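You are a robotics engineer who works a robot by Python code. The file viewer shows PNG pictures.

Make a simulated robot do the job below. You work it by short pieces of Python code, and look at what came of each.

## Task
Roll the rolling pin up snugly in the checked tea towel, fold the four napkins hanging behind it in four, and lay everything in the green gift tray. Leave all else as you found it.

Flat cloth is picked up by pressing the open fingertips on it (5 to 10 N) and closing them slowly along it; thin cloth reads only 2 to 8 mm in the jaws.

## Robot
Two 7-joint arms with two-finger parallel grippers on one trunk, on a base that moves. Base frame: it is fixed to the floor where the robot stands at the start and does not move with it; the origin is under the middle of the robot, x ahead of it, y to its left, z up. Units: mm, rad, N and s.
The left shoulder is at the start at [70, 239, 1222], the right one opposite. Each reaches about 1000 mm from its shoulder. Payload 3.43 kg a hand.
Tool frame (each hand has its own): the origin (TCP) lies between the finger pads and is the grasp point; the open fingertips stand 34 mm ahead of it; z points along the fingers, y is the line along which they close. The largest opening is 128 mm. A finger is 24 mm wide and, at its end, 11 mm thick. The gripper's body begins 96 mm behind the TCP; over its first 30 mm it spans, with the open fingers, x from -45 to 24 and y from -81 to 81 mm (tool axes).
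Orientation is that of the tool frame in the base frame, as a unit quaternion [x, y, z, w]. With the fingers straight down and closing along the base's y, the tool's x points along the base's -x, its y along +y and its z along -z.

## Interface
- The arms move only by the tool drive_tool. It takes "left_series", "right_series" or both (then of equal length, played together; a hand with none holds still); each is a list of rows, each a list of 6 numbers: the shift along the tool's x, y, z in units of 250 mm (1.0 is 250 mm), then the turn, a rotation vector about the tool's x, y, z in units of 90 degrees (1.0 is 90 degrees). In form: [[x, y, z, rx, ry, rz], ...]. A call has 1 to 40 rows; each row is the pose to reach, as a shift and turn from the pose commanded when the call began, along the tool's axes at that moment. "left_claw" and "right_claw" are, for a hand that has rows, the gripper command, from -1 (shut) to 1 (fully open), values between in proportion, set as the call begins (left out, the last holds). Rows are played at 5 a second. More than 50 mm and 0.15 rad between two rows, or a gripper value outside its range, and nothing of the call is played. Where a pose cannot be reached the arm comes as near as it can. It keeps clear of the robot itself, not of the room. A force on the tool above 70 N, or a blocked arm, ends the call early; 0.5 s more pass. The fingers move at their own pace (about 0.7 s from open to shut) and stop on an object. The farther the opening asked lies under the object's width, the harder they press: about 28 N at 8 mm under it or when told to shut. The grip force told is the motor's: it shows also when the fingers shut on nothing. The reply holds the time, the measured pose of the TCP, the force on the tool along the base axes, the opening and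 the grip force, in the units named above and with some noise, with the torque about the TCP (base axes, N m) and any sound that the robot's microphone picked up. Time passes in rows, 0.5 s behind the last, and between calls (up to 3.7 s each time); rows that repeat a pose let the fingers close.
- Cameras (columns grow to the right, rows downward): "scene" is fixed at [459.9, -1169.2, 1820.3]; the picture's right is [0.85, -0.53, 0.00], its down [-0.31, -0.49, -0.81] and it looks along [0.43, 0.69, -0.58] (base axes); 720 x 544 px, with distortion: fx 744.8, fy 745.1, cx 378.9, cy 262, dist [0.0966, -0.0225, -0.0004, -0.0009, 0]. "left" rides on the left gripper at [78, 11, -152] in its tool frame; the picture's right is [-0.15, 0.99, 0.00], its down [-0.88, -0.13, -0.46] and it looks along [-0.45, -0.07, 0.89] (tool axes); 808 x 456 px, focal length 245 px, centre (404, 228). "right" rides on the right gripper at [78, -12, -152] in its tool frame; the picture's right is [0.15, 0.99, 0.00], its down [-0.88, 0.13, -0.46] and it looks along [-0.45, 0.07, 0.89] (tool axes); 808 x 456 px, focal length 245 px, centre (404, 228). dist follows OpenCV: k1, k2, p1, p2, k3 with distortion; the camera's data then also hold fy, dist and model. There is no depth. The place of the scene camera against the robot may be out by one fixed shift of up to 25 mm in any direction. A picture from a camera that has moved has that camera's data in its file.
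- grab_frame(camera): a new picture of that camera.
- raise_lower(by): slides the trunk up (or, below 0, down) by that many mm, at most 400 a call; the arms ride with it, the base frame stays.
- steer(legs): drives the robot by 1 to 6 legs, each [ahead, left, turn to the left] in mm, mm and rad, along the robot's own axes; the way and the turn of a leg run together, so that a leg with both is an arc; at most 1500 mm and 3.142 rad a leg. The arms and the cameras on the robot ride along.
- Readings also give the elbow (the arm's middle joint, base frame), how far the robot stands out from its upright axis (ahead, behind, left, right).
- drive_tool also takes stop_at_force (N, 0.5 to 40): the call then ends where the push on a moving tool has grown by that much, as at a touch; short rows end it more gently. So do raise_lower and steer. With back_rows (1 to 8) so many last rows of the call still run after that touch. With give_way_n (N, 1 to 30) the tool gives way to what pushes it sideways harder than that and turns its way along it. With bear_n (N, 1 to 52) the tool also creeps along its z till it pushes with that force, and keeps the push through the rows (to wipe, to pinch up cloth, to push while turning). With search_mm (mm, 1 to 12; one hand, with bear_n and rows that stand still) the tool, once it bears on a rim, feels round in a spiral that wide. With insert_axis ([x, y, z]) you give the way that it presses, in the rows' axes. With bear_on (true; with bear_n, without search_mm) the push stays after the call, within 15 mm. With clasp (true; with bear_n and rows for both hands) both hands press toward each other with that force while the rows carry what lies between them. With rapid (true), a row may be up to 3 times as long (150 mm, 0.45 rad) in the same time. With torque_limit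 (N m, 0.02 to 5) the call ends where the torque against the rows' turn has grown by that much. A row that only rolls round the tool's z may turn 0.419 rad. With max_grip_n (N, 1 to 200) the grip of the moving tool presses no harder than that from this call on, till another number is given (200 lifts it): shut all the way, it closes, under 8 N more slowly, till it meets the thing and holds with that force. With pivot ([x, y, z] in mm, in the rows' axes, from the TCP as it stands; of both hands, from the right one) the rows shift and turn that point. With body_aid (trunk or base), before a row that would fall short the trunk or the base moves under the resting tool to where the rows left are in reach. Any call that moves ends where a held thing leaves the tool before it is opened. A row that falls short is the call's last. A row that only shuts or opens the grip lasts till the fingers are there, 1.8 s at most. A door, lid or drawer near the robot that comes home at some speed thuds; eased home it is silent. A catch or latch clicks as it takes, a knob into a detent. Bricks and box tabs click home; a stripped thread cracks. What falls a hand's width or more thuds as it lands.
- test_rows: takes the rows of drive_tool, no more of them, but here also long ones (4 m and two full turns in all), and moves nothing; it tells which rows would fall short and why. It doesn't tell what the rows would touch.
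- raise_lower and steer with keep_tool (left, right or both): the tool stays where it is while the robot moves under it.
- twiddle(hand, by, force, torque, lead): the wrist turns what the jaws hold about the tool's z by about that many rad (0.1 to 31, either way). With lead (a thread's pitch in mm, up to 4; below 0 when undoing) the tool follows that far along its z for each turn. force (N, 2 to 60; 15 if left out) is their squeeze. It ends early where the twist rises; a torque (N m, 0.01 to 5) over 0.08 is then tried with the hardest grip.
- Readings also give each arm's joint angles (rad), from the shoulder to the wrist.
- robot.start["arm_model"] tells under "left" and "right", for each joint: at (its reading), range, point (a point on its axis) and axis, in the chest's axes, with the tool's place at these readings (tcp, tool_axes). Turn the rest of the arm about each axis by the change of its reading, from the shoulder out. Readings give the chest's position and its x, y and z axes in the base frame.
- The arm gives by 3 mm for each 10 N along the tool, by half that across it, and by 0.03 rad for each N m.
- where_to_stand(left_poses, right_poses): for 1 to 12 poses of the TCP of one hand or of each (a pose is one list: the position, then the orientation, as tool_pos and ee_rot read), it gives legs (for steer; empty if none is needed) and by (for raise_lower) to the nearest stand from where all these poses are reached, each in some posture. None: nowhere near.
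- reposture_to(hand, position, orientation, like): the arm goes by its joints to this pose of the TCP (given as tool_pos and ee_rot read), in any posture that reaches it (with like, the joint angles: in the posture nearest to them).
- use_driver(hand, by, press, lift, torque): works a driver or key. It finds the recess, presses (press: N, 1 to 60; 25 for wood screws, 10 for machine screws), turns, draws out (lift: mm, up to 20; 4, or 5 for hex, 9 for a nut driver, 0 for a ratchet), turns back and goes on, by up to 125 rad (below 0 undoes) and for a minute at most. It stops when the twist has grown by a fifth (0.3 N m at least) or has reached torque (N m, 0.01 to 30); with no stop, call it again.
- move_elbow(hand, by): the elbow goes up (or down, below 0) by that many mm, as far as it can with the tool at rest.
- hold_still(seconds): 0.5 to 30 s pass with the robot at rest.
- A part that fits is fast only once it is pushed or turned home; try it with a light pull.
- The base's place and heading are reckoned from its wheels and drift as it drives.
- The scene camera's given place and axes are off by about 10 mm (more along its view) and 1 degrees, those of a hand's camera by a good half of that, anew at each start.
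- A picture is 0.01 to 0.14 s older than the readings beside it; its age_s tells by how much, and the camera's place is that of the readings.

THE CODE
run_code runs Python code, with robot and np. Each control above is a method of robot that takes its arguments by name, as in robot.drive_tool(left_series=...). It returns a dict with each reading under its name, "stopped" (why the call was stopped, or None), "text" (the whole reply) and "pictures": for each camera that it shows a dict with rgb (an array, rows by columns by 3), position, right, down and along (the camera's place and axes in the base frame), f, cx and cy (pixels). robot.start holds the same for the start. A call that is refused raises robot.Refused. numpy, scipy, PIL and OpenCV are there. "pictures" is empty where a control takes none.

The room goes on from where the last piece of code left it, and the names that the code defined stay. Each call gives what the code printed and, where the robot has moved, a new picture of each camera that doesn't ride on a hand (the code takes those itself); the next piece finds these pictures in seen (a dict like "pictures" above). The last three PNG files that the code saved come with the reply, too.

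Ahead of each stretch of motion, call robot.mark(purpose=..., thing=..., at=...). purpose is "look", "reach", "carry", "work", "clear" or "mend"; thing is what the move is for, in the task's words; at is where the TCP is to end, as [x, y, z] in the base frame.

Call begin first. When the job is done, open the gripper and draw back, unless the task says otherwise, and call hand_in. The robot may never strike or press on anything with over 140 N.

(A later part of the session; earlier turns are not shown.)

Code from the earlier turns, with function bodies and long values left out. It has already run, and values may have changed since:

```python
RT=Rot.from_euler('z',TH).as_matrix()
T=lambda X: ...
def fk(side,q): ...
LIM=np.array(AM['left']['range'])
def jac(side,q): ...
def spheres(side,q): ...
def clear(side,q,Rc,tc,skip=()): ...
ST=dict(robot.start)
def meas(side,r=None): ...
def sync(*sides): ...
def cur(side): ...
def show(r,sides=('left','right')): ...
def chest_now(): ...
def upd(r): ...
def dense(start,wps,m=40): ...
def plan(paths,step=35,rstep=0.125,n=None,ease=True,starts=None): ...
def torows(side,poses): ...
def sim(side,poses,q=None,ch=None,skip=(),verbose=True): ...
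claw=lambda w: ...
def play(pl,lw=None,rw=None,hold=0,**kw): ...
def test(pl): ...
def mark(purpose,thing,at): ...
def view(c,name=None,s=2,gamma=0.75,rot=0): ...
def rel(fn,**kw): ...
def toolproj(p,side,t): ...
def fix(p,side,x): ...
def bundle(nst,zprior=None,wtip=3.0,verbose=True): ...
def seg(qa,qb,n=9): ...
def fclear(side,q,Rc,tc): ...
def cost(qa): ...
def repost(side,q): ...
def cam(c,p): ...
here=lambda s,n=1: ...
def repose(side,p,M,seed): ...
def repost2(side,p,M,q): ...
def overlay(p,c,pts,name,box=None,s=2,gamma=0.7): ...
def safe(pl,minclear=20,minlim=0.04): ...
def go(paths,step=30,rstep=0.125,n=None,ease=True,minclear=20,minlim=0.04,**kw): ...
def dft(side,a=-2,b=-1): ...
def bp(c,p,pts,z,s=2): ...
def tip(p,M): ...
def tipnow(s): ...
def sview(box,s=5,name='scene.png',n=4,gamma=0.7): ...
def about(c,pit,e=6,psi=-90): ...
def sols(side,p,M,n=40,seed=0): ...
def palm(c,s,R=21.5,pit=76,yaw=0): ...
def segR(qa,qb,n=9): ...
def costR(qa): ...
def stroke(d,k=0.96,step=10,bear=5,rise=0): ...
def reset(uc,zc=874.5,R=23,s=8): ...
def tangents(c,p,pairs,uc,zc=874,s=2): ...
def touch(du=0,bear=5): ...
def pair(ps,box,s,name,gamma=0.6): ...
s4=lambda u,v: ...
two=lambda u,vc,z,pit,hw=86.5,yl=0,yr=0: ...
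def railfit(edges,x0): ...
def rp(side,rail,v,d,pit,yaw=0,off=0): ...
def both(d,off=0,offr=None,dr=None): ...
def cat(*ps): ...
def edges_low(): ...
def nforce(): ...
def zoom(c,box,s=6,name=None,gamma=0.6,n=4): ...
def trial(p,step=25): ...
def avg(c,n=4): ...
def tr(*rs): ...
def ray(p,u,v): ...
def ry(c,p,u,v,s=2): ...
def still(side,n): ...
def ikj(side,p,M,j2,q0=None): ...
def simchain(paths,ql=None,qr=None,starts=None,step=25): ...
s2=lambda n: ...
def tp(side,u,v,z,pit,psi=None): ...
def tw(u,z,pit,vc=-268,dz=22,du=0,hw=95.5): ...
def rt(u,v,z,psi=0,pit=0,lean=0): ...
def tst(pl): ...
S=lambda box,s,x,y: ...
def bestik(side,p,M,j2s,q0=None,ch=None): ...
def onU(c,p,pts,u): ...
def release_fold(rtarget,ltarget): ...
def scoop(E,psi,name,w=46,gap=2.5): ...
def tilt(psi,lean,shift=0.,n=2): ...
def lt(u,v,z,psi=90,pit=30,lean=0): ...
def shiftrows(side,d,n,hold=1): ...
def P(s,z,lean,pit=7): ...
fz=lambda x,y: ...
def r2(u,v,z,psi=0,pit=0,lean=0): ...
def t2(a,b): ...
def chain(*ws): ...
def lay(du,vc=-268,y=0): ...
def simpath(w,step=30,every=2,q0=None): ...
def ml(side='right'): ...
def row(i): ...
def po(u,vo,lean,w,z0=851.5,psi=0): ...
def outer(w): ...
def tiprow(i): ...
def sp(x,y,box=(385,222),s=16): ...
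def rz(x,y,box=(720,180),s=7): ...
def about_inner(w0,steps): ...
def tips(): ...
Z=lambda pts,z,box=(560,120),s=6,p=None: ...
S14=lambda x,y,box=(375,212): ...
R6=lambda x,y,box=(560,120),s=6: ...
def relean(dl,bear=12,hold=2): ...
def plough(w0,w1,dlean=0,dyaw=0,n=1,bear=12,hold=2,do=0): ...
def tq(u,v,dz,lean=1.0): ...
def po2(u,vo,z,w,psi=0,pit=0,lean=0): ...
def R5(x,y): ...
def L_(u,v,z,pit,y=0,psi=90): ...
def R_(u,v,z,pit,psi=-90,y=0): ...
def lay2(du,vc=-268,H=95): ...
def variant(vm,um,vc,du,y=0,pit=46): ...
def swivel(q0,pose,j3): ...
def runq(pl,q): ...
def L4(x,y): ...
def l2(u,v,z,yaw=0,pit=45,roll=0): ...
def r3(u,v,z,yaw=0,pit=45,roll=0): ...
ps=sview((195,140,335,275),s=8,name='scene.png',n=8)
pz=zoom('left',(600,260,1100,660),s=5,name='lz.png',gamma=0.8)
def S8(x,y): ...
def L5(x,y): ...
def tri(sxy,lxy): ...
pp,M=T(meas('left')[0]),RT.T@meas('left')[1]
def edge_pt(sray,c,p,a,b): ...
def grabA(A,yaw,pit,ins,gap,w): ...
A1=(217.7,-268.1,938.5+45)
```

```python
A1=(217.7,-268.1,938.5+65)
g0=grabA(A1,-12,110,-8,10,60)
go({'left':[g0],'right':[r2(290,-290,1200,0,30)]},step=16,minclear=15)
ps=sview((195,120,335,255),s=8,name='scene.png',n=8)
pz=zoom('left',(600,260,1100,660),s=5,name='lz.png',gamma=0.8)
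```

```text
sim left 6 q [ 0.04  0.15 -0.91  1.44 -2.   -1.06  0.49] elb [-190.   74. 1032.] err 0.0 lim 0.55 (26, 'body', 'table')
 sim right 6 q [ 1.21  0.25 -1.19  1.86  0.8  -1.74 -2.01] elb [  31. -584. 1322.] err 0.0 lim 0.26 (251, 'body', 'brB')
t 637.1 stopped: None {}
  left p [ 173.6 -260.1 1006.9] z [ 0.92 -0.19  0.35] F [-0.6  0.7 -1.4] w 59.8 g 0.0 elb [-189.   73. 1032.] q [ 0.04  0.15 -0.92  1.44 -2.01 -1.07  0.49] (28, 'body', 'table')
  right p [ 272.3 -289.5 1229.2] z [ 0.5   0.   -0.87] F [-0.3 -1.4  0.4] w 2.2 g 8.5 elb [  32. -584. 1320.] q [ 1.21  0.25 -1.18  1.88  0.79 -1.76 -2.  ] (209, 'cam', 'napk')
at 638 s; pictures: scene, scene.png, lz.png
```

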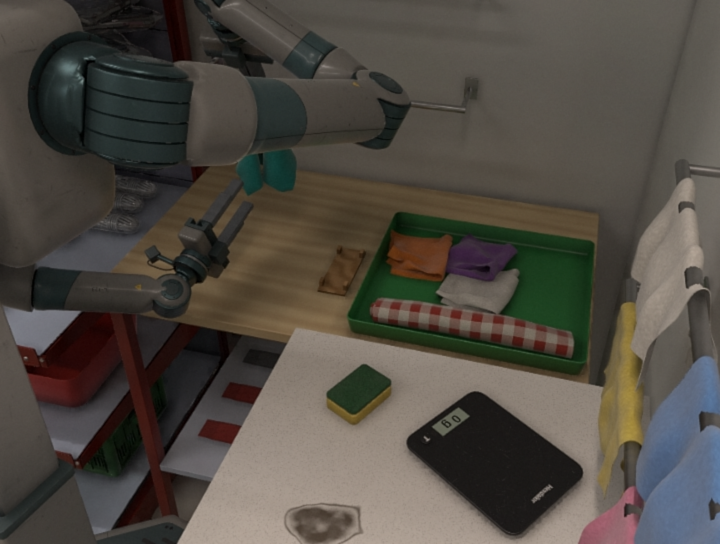

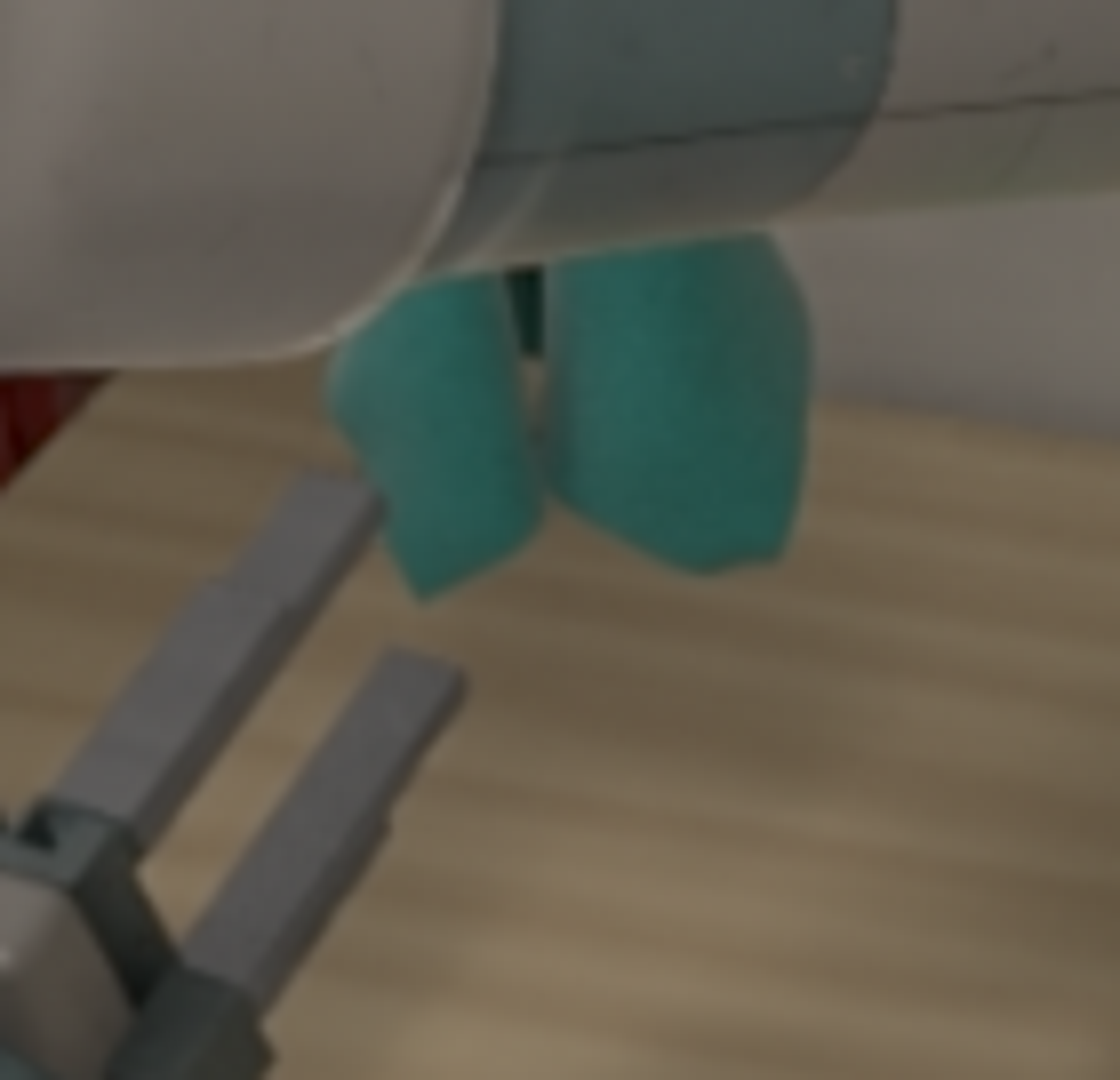

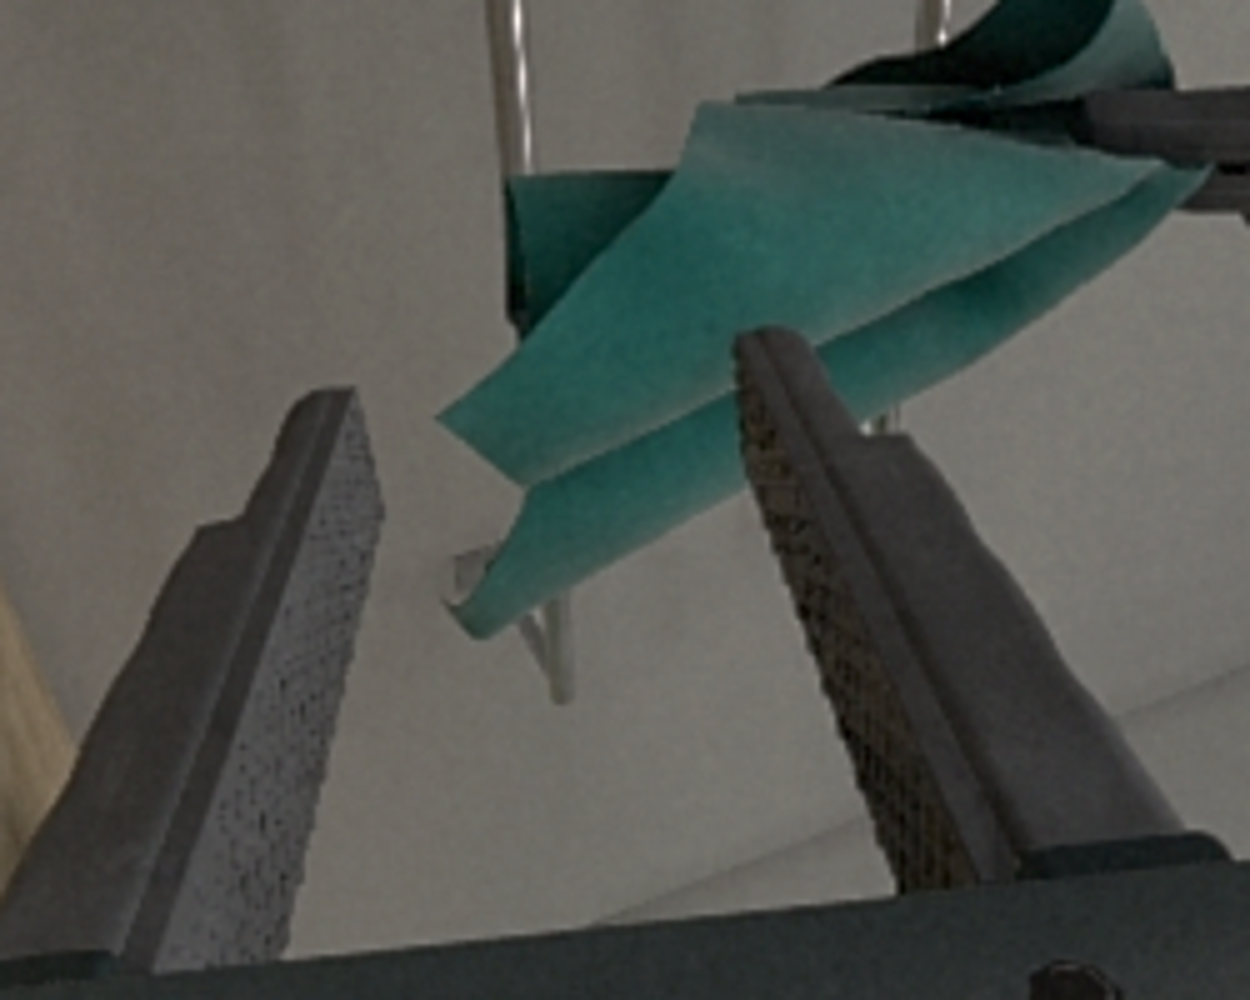

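```python
def S8(x,y): return sp(x,y,(195,120),8)
A2,e=tri((424,603),(435,418));print(A2,e)
g1=grabA(A2,-12,110,30,4,60)
go({'left':[g1]},step=10,minclear=15)
ps=sview((195,120,335,255),s=8,name='scene.png',n=8)
pz=zoom('left',(600,260,1100,660),s=5,name='lz.png',gamma=0.8)
```

```text
[ 218.9 -268.8 1002.8] [1.0, 1.0]
 sim left 5 q [ 0.09  0.14 -0.89  1.44 -1.96 -1.01  0.46] elb [-167.   66. 1035.] err 0.0 lim 0.54 (29, 'body', 'table')
t 639.4 stopped: None {}
  left p [ 208.2 -268.  1024.3] z [ 0.92 -0.19  0.35] F [-0.6  0.5 -1.6] w 59.8 g 0.1 elb [-168.   64. 1034.] q [ 0.09  0.13 -0.89  1.44 -1.96 -1.02  0.46] (36, 'fore', 'table')
at 640 s; pictures: scene, scene.png, lz.png
```

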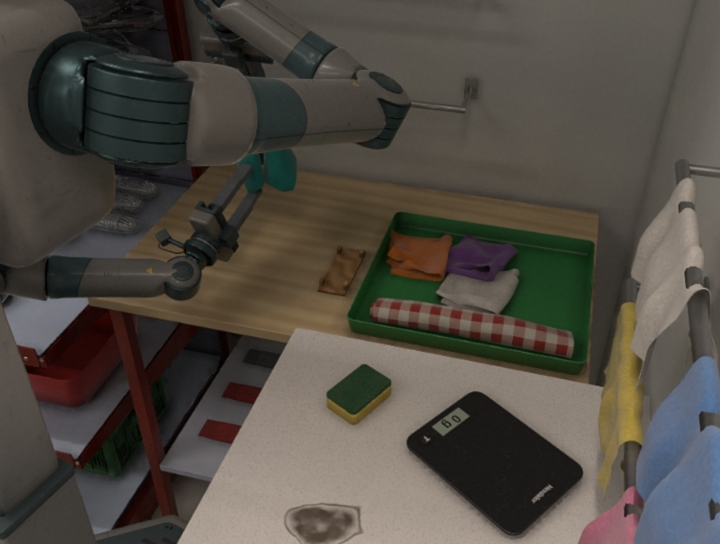

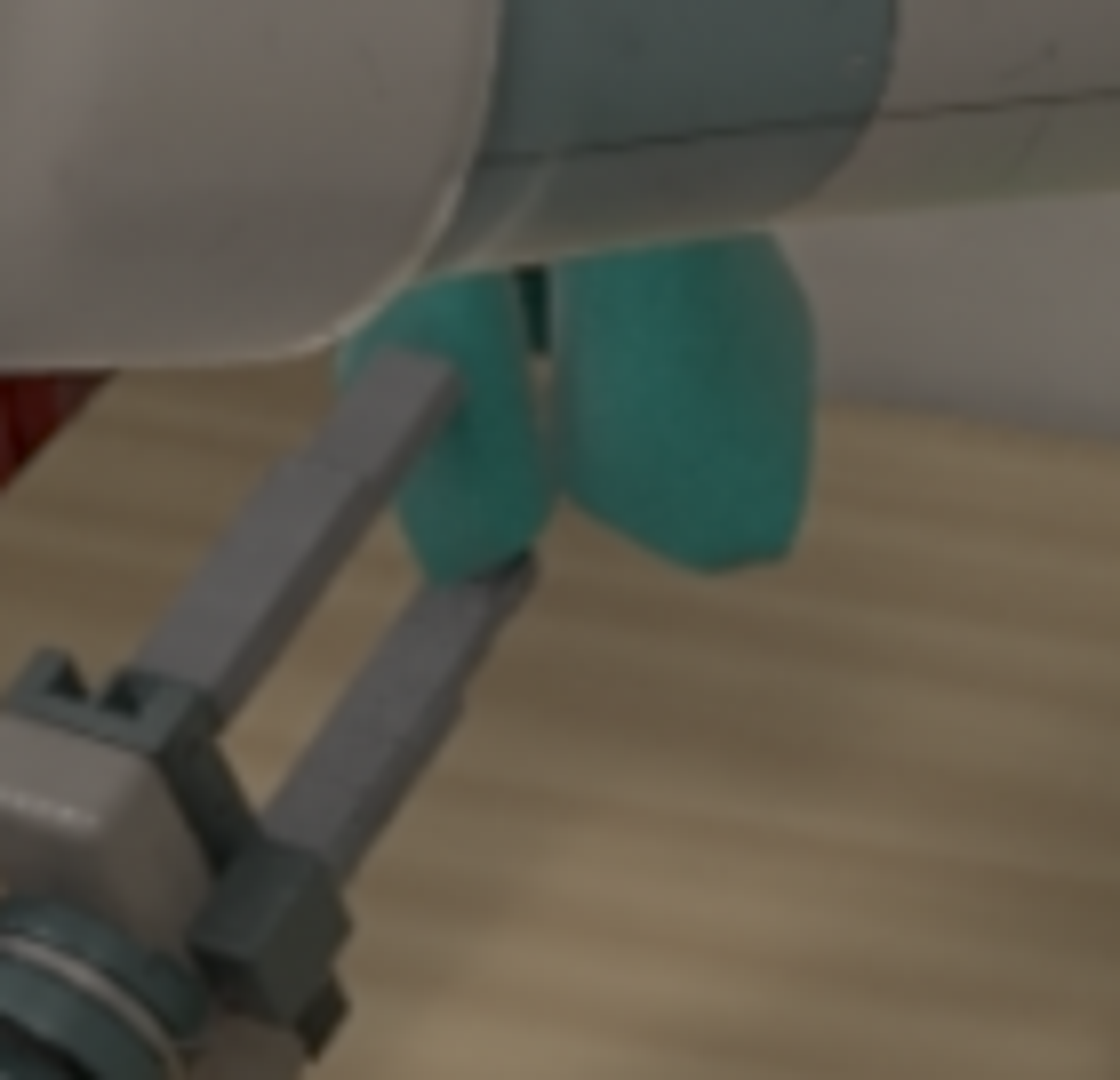

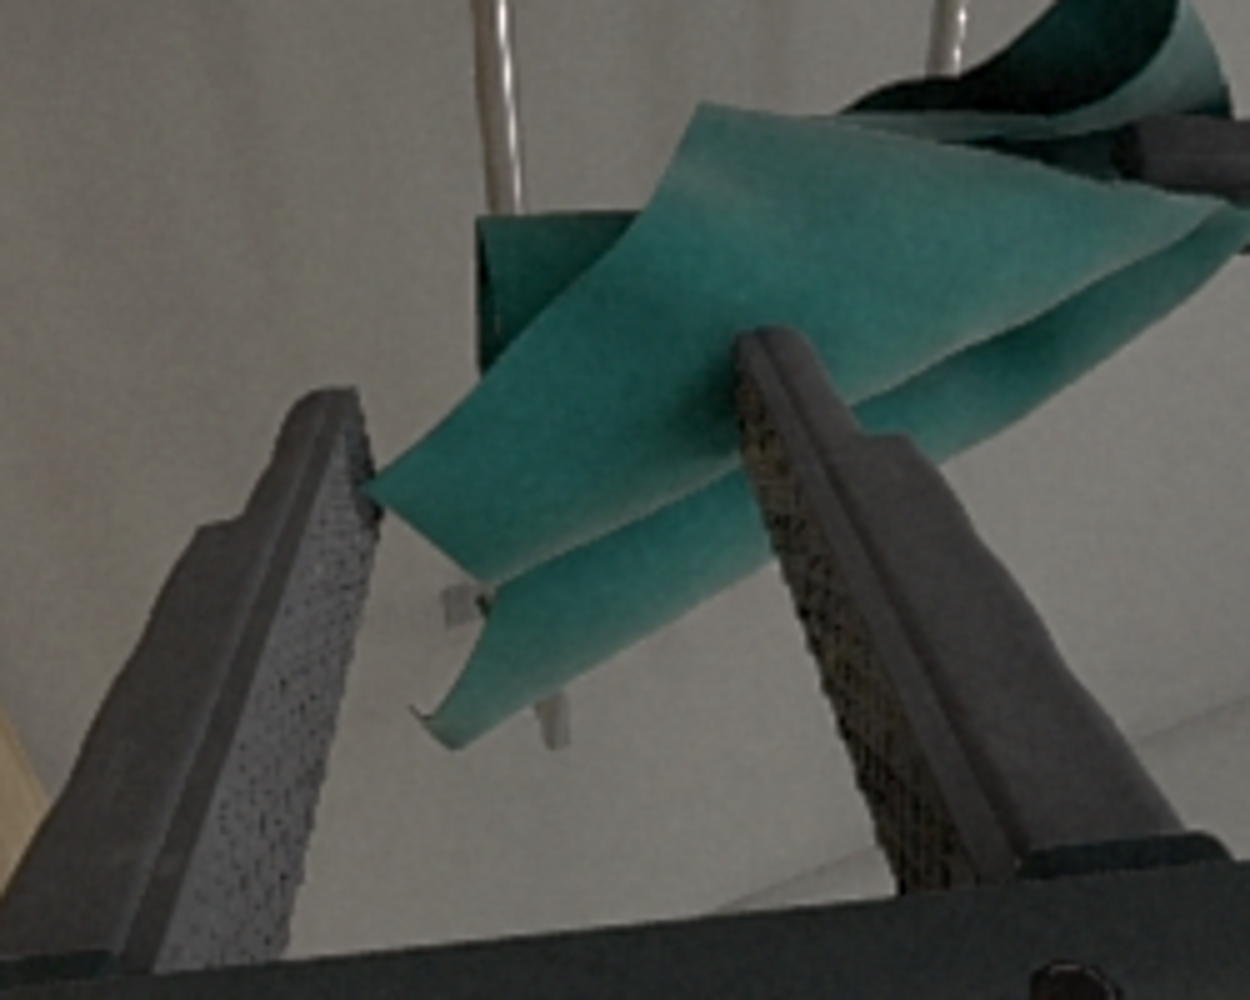

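```python
A3,e=tri((432,588),(364,490));pp,M=T(meas('left')[0]),RT.T@meas('left')[1]
print(A3,e,((A3-pp-34*M[:,2])@M).round(1))
```

```text
[ 227.  -267.5 1002.4] [1.1, 1.1] [  4.3 -26.9 -24.4]
at 640 s; pictures: none, as the robot has not moved
```

```python
play(still('left',5),lw=0,max_grip_n=16)
ps=sview((195,120,335,255),s=8,name='scene.png',n=8)
pz=zoom('left',(600,260,1100,660),s=5,name='lz.png',gamma=0.8)
```

```text
t 642.7 stopped: None {}
  left p [ 207.7 -267.9 1024.4] z [ 0.92 -0.19  0.35] F [-0.4  0.5 -1.1] w 10.6 g 14.1 elb [-168.   64. 1034.] q [ 0.09  0.13 -0.89  1.44 -1.97 -1.02  0.47] (36, 'fore', 'table')
at 643 s; pictures: scene, scene.png, lz.png
```

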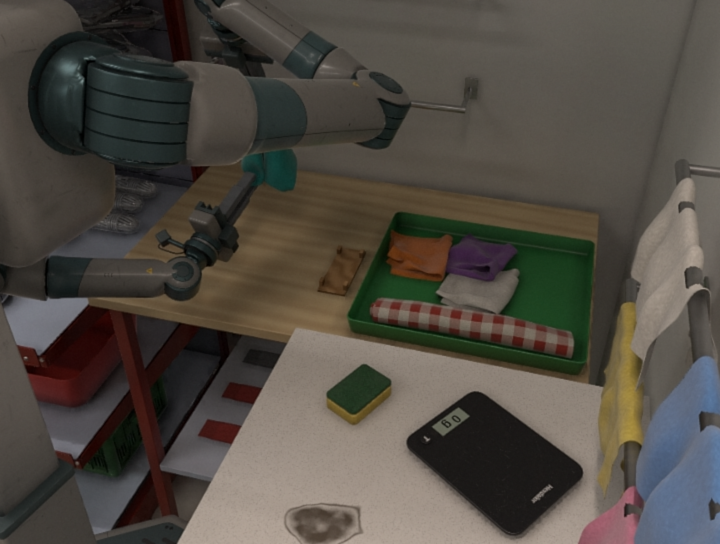

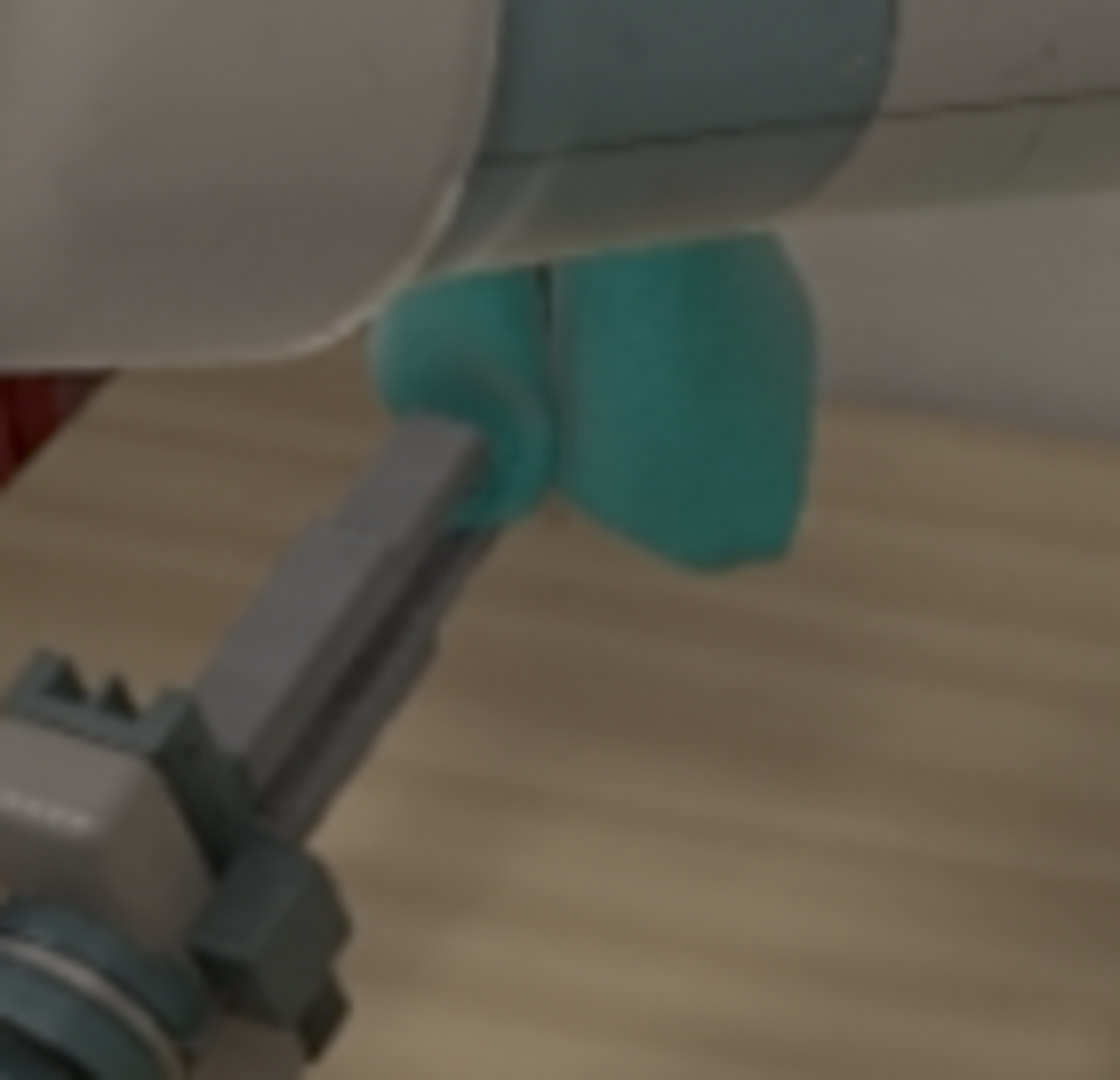

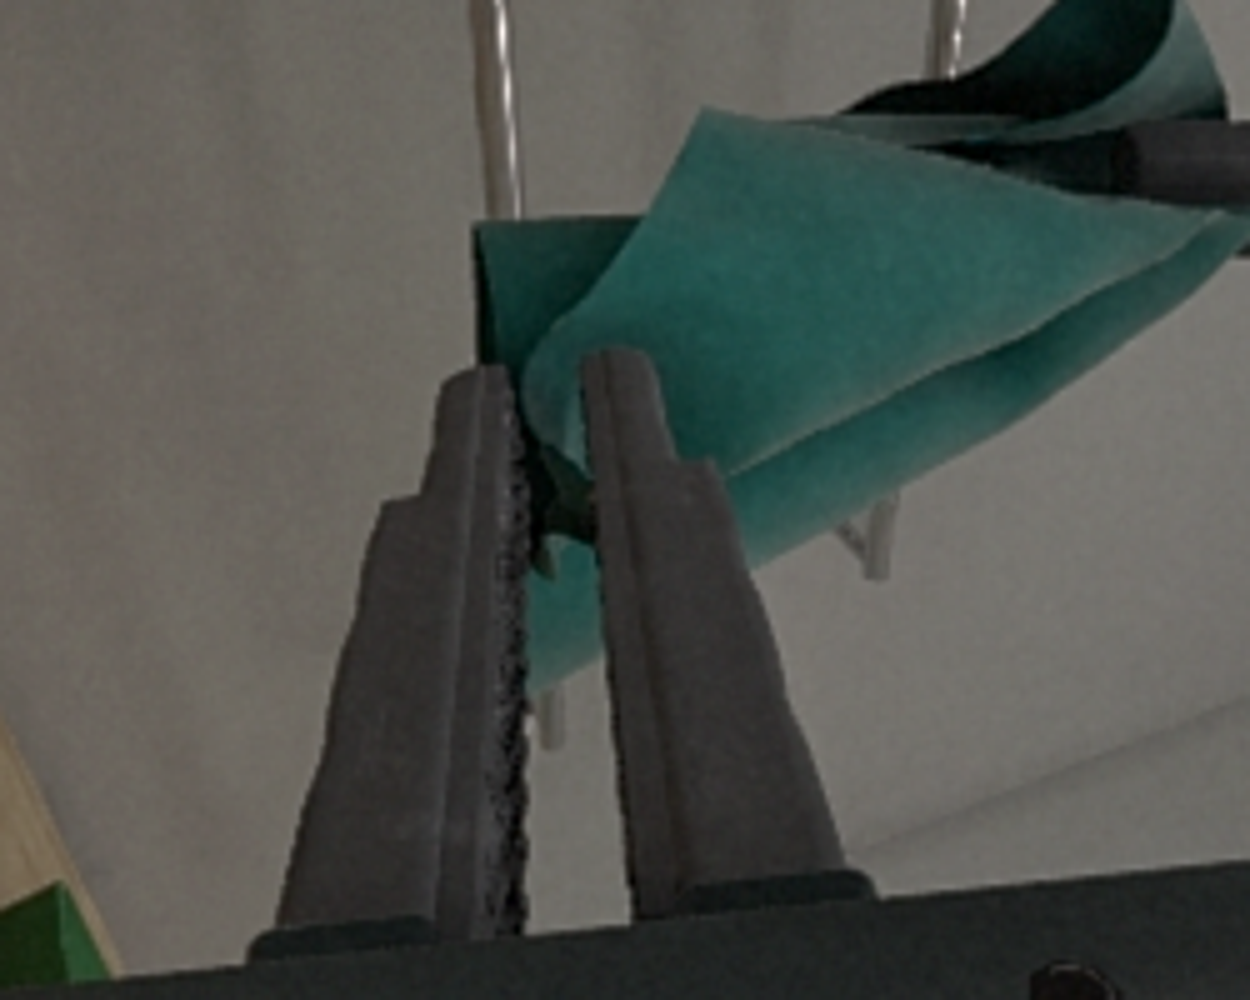

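```python
def tipof(pose): return pose[0]+34*pose[1][:,2]
def gap(pl): return np.array([np.linalg.norm(tipof(a)-tipof(b)) for a,b in zip(pl['left'],pl['right'])]).round(0)
w={'left':[l2(185,-240,1050,-20,85),l2(130,-215,1065,-30,60)],'right':[r2(268,-310,1178,-8,25),r2(230,-350,1085,-20,15)]}
pl=simpath(w,step=25);print(gap(pl));print(safe(pl,15))
```

```text
left 0 [ 199. -261. 1029.] [ 0.05  0.16 -0.86  1.54 -1.89 -0.93  0.38] [-182.   79. 1033.] 0.0 (54, 'fore', 'table')
left 2 [ 171. -241. 1044.] [-0.12  0.19 -0.73  1.87 -1.49 -0.68 -0.07] [-244.  109. 1034.] 0.0 (95, 'body', 'table')
left 4 [ 145. -223. 1058.] [-0.16  0.26 -0.72  2.12 -0.91 -0.75 -0.61] [-255.  141. 1040.] 0.0 (105, 'fore', 'shA')
left 6 [ 122. -210. 1072.] [-0.09  0.36 -0.77  2.32 -0.54 -1.03 -0.85] [-218.  174. 1049.] 0.0 (83, 'fore', 'shA')
left 8 [ 104. -200. 1082.] [-0.03  0.4  -0.78  2.43 -0.32 -1.25 -0.96] [-188.  184. 1054.] 0.0 (68, 'fore', 'shA')
right 8 [ 222. -347. 1118.] [ 1.03  0.31 -1.17  1.82  0.84 -1.84 -1.77] [  -9. -602. 1256.] 0.0 (236, 'up', 'rwall')
[169. 166. 165. 167. 161. 156. 157. 164. 169.]
 sim left 9 q [-0.03  0.4  -0.78  2.43 -0.32 -1.25 -0.96] elb [-188.  184. 1054.] err 0.0 lim 0.08 (54, 'fore', 'table')
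 sim right 9 q [ 1.03  0.31 -1.17  1.82  0.84 -1.84 -1.77] elb [  -9. -602. 1256.] err 0.0 lim 0.16 (236, 'up', 'rwall')
True
at 643 s; pictures: scene
```

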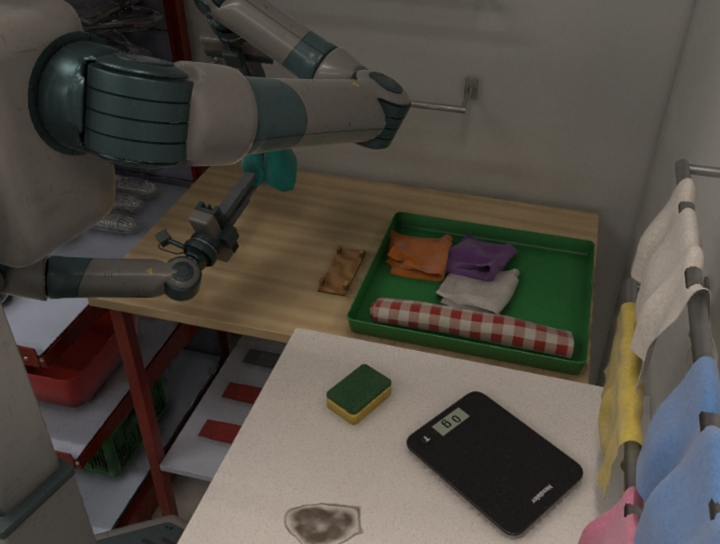

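```python
w={'left':[l2(187,-240,1048,-17,85),l2(135,-212,1062,-22,62)],'right':[r2(268,-310,1176,-8,25),r2(232,-349,1082,-20,15)]}
go(w,step=22,minclear=15)
ps=sview((175,120,345,285),s=7,name='scene.png',n=8)
pl_=view('left','l.png');pR=view('right','r.png')
```

```text
sim left 10 q [-0.11  0.27 -0.74  2.39 -0.5  -1.23 -0.96] elb [-234.  142. 1040.] err 0.0 lim 0.12 (53, 'fore', 'table')
 sim right 10 q [ 1.03  0.31 -1.17  1.81  0.83 -1.83 -1.77] elb [  -9. -601. 1255.] err 0.0 lim 0.17 (237, 'up', 'rwall')
t 645.6 stopped: None {}
  left p [ 108.2 -202.7 1076.1] z [ 0.82 -0.33 -0.46] F [-0.5 -0.1 -1.6] w 10.2 g 15.1 elb [-226.  149. 1041.] q [-0.09  0.29 -0.78  2.4  -0.52 -1.24 -0.92] (99, 'cam', 'shA')
  right p [ 223.  -345.3 1114.6] z [ 0.24 -0.09 -0.97] F [ 0.2 -0.7  0.5] w 2.2 g 7.5 elb [   2. -617. 1287.] q [ 1.12  0.34 -1.3   1.83  0.92 -1.75 -1.68] (212, 'cam', 'napk')
at 646 s; pictures: scene, scene.png, l.png, r.png
```

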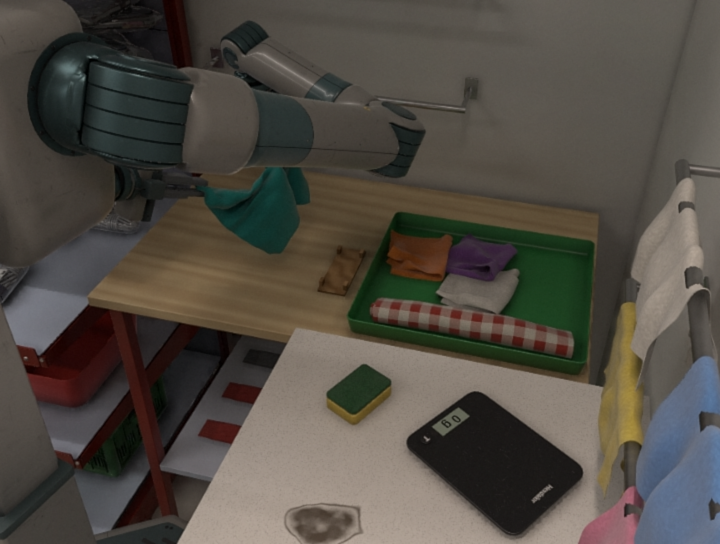

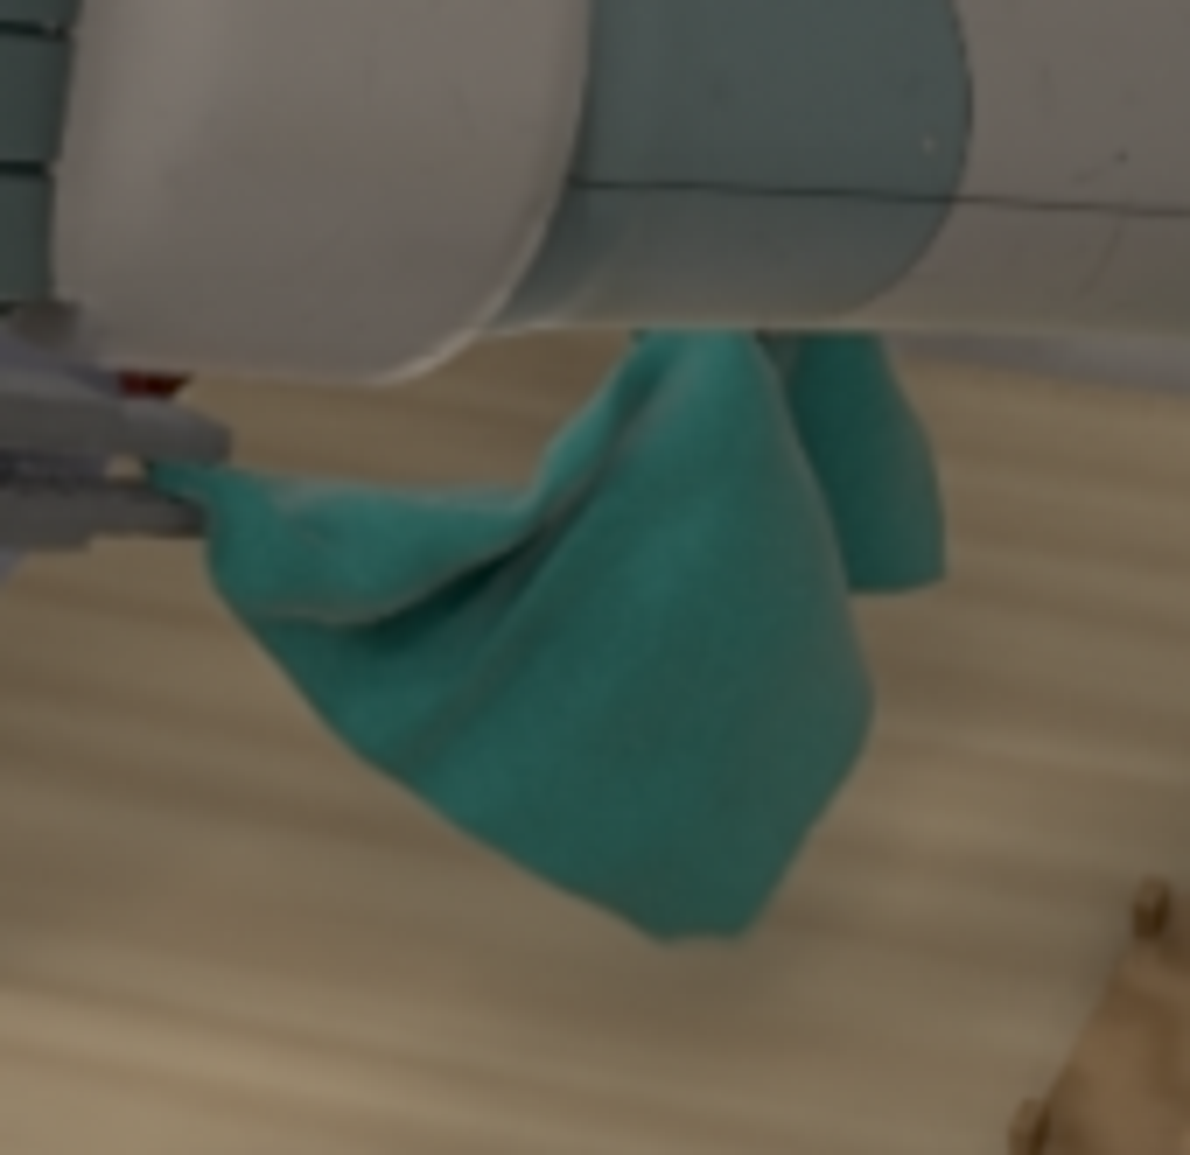

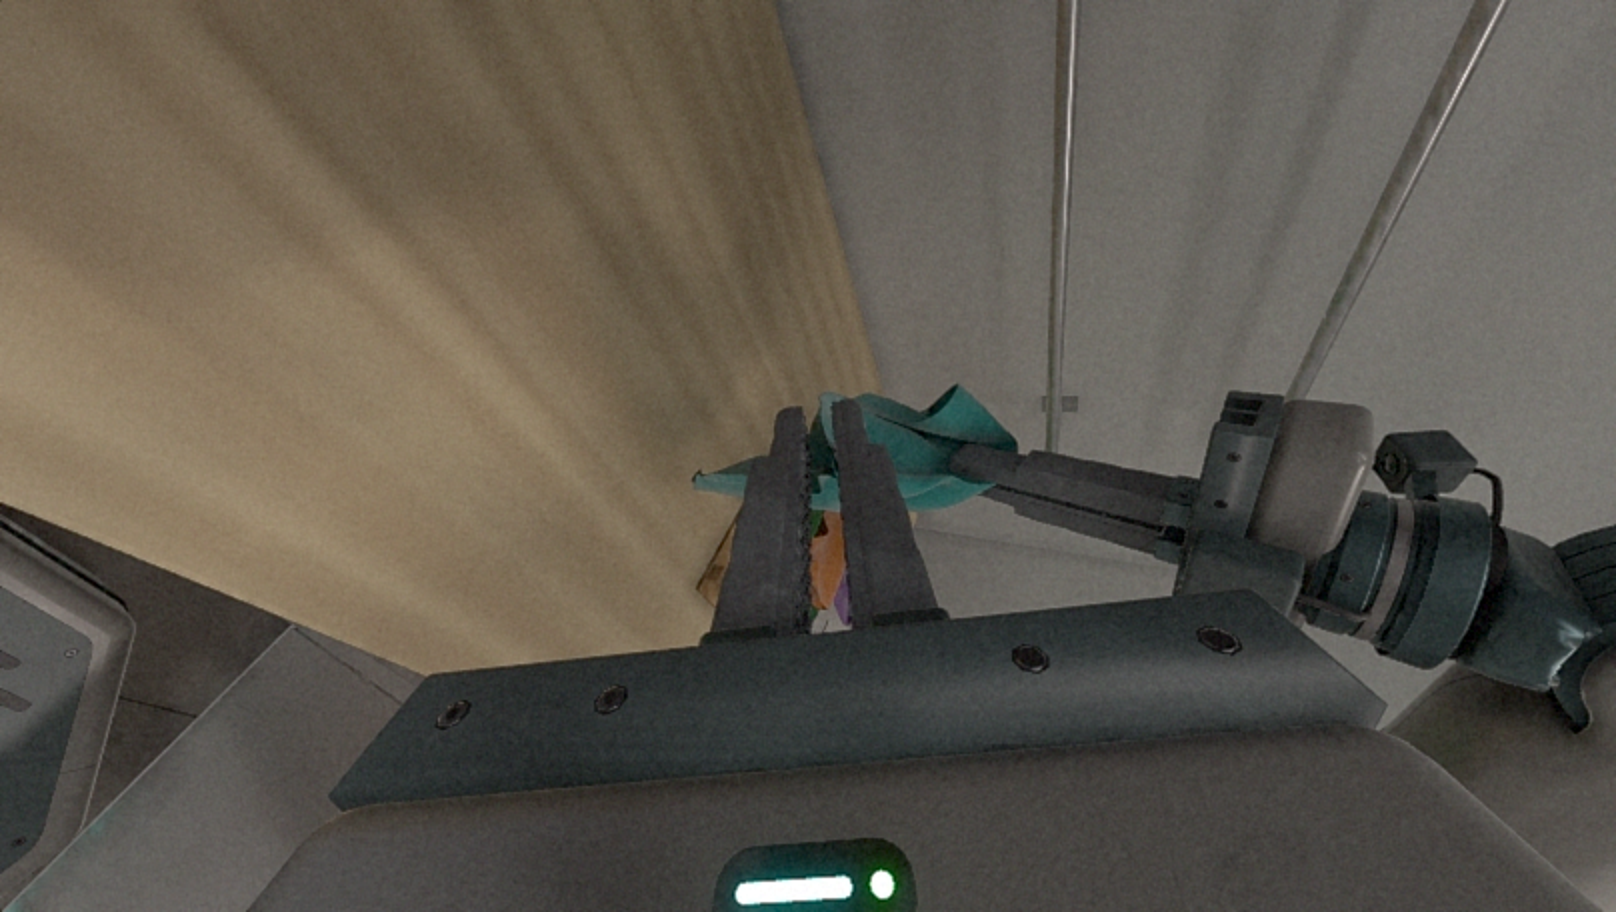

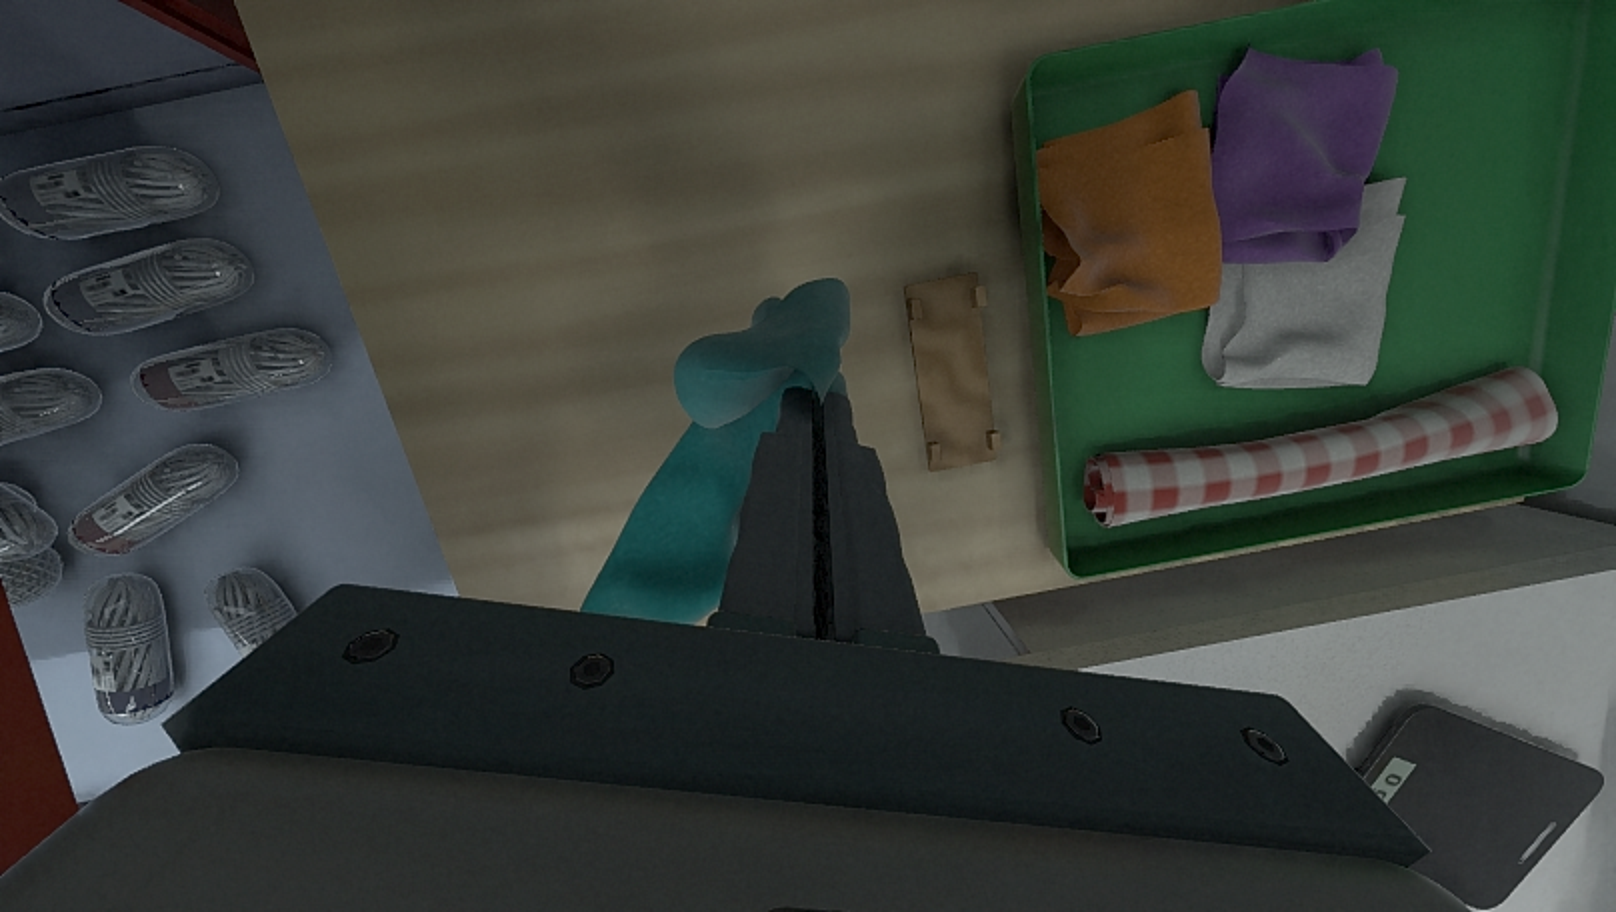

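```python
def S7(x,y): return sp(x,y,(175,120),7)
print(tr(ry('scene',ps,*S7(660,940),s=1),ry('left',pl_,695,487)),tr(ry('scene',ps,*S7(740,938),s=1),ry('left',pl_,697,474)))
def AP(du,dv,dz,pit): return {'left':[l2(135+du,-212+dv,1062+dz,-22,pit)],'right':[r2(232+du,-349+dv,1082+dz*1.1,-20,15)]}
w=chain(AP(-10,-20,-22,60),AP(30,-5,-55,57),AP(85,20,-100,54),AP(135,42,-145,50))
pl=simpath(w,step=22);print(gap(pl));print(safe(pl,15))
pz=zoom('left',(640,400,840,560),s=10,name='lz.png',gamma=0.8)
```

```text
(array([ 168.5, -327.1,  898.7]), [0.8, 0.8]) (array([ 191.4, -340.8,  882.2]), [2.9, 2.9])
left 0 [ 104. -207. 1071.] [-0.09  0.28 -0.78  2.37 -0.51 -1.25 -0.92] [-226.  143. 1039.] 0.0 (101, 'fore', 'shA')
left 2 [ 114. -215. 1045.] [-0.07  0.27 -0.78  2.3  -0.48 -1.24 -0.91] [-219.  137. 1038.] 0.0 (95, 'fore', 'shA')
left 4 [ 145. -203. 1020.] [-0.03  0.31 -0.73  2.22 -0.38 -1.2  -0.89] [-196.  149. 1043.] 0.0 (62, 'fore', 'shA')
left 6 [ 177. -190.  996.] [ 0.02  0.35 -0.69  2.14 -0.3  -1.14 -0.88] [-175.  162. 1048.] 0.0 (31, 'fore', 'shA')
left 8 [ 208. -176.  971.] [ 0.06  0.38 -0.67  2.04 -0.21 -1.09 -0.88] [-154.  170. 1054.] 0.0 (1, 'fore', 'shA')
left 10 [ 238. -163.  945.] [ 0.11  0.4  -0.66  1.93 -0.13 -1.03 -0.89] [-132.  175. 1061.] 0.0 (-24, 'fore', 'shA')
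left 11 [ 246. -160.  939.] [ 0.12  0.4  -0.66  1.91 -0.11 -1.02 -0.89] [-126.  176. 1063.] 0.0 (-28, 'fore', 'shA')
right 11 [ 359. -304.  955.] [ 1.05  0.   -1.37  0.94  0.81 -1.29 -2.04] [  31. -474. 1252.] 0.0 (177, 'body', 'table')
[169. 169. 169. 169. 168. 168. 168. 168. 168. 168. 168. 168.]
 sim left 12 q [ 0.12  0.4  -0.66  1.91 -0.11 -1.02 -0.89] elb [-126.  176. 1063.] err 0.0 lim 0.14 (-28, 'fore', 'shA')
 sim right 12 q [ 1.05  0.   -1.37  0.94  0.81 -1.29 -2.04] elb [  31. -474. 1252.] err 0.0 lim 0.28 (177, 'body', 'table')
False
at 646 s; pictures: scene, lz.png
```

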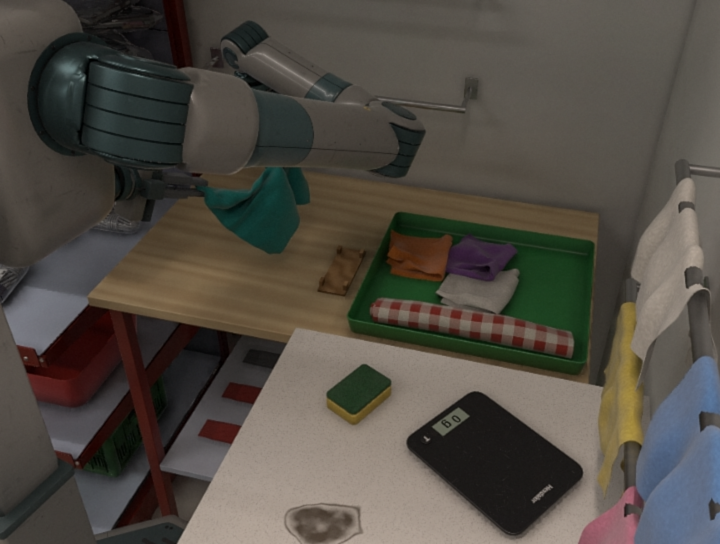

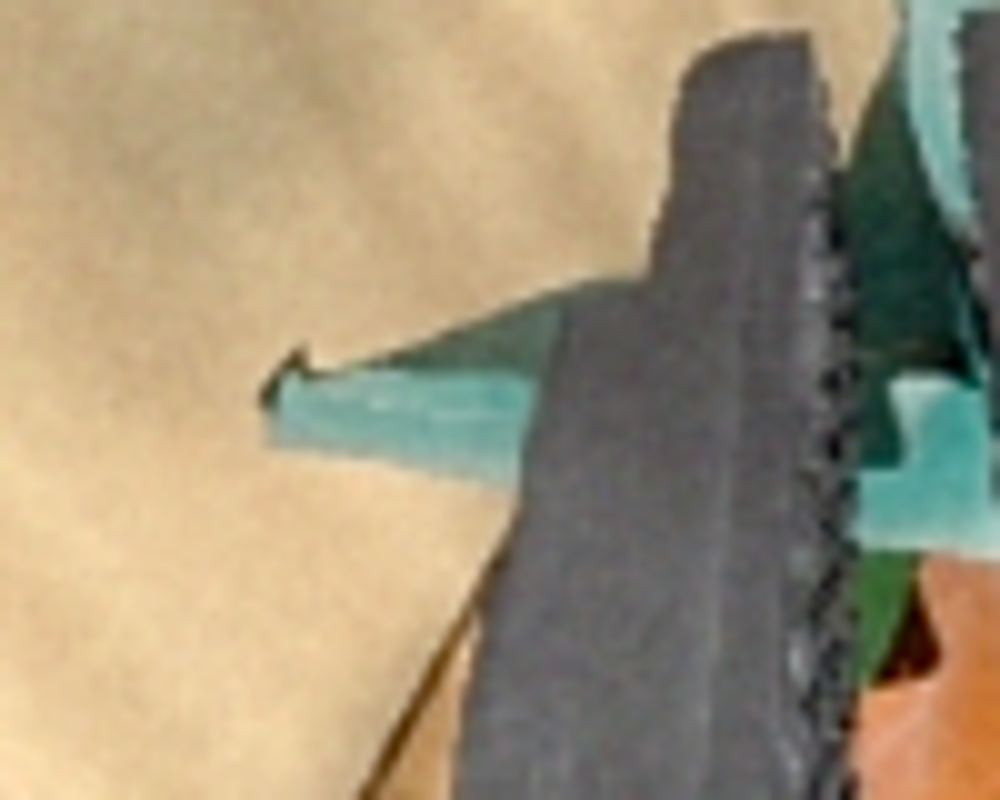

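```python
q0=np.array(ST['left_joint angles']);Rc,tc=chest_now()
w={'left':[l2(120,-240,1042,-20,60),l2(150,-225,1005,-18,57),l2(185,-200,960,-16,54),l2(212,-178,922,-15,50)],
   'right':[r2(225,-372,1058,-18,15),r2(268,-344,1018,-14,14),r2(312,-310,968,-10,12),r2(346,-279,922,-6,10)]}
pl=plan(w,step=22);print(gap(pl))
later=plan({'left':[l2(200,-170,1000,-15,45),l2(150,-160,1150,-15,45),l2(170,-160,1060,-15,45),l2(280,-160,980,-15,45),l2(200,-160,940,-15,45),l2(60,-160,870,-15,45)]},step=40,starts={'left':pl['left'][-1]})
for j3 in (-0.78,-0.7,-0.6,-0.5,-0.45,-0.4,-0.35):
    q=swivel(q0,cur('left'),j3);o=runq(pl['left'],q);o2=runq(later['left'],o[-1][0])
    print(j3,q.round(2),(Rc@fk('left',q)[2][3]+tc).round(1),min(c for _,c in o),o[-1][0].round(2),min(c for _,c in o2),round(min(x[1] for x,_ in o+o2),2),round(max(x[3] for x,_ in o+o2),2))
print(LIM)
```

```text
[169. 169. 169. 168. 168. 168. 168. 168. 168. 168. 168. 168. 168.]
-0.78 [-0.08  0.3  -0.78  2.39 -0.5  -1.26 -0.91] [-220.3  150.3 1041.2] (34, 'fore', 'shA') [ 0.    0.3  -0.66  2.01 -0.33 -1.15 -0.81] (-27, 'fore', 'shA') 0.2 2.51
-0.7 [-0.14  0.23 -0.7   2.39 -0.49 -1.21 -1.01] [-250.3  130.9 1036.9] (48, 'fore', 'shA') [-0.05  0.23 -0.57  2.01 -0.33 -1.12 -0.92] (-10, 'fore', 'shA') 0.13 2.51
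-0.6 [-0.22  0.14 -0.6   2.39 -0.45 -1.14 -1.16] [-288.5  100.4 1035.1] (67, 'fore', 'shA') [-0.11  0.14 -0.46  2.01 -0.32 -1.08 -1.07] (14, 'fore', 'shA') 0.03 2.51
-0.5 [-0.29  0.02 -0.5   2.39 -0.4  -1.07 -1.32] [-325.9   62.4 1038.5] (83, 'fore', 'shA') [-0.15  0.02 -0.34  2.01 -0.3  -1.03 -1.24] (41, 'fore', 'shA') -0.09 2.51
-0.45 [-0.32 -0.04 -0.45  2.39 -0.36 -1.04 -1.41] [-343.6   40.5 1042.5] (89, 'cam', 'shA') [-0.17 -0.04 -0.28  2.01 -0.28 -1.01 -1.33] (54, 'fore', 'shA') -0.16 2.51
-0.4 [-0.35 -0.1  -0.4   2.39 -0.32 -1.01 -1.51] [-360.2   16.8 1048.3] (89, 'cam', 'shA') [-0.19 -0.11 -0.22  2.01 -0.27 -0.98 -1.43] (66, 'fore', 'shA') -0.23 2.51
-0.35 [-0.38 -0.17 -0.35  2.39 -0.28 -0.99 -1.61] [-375.4   -8.6 1056. ] (89, 'cam', 'shA') [-0.21 -0.18 -0.16  2.01 -0.24 -0.96 -1.54] (68, 'cam', 'shA') -0.31 2.51
[[-1.15192  2.96706]
 [-0.40143  2.56563]
 [-2.56563  2.56563]
 [ 0.03491  2.51327]
 [-2.86234  2.86234]
 [-2.00713  2.00713]
 [-3.00197  3.00197]]
at 646 s; pictures: none, as the robot has not moved
```

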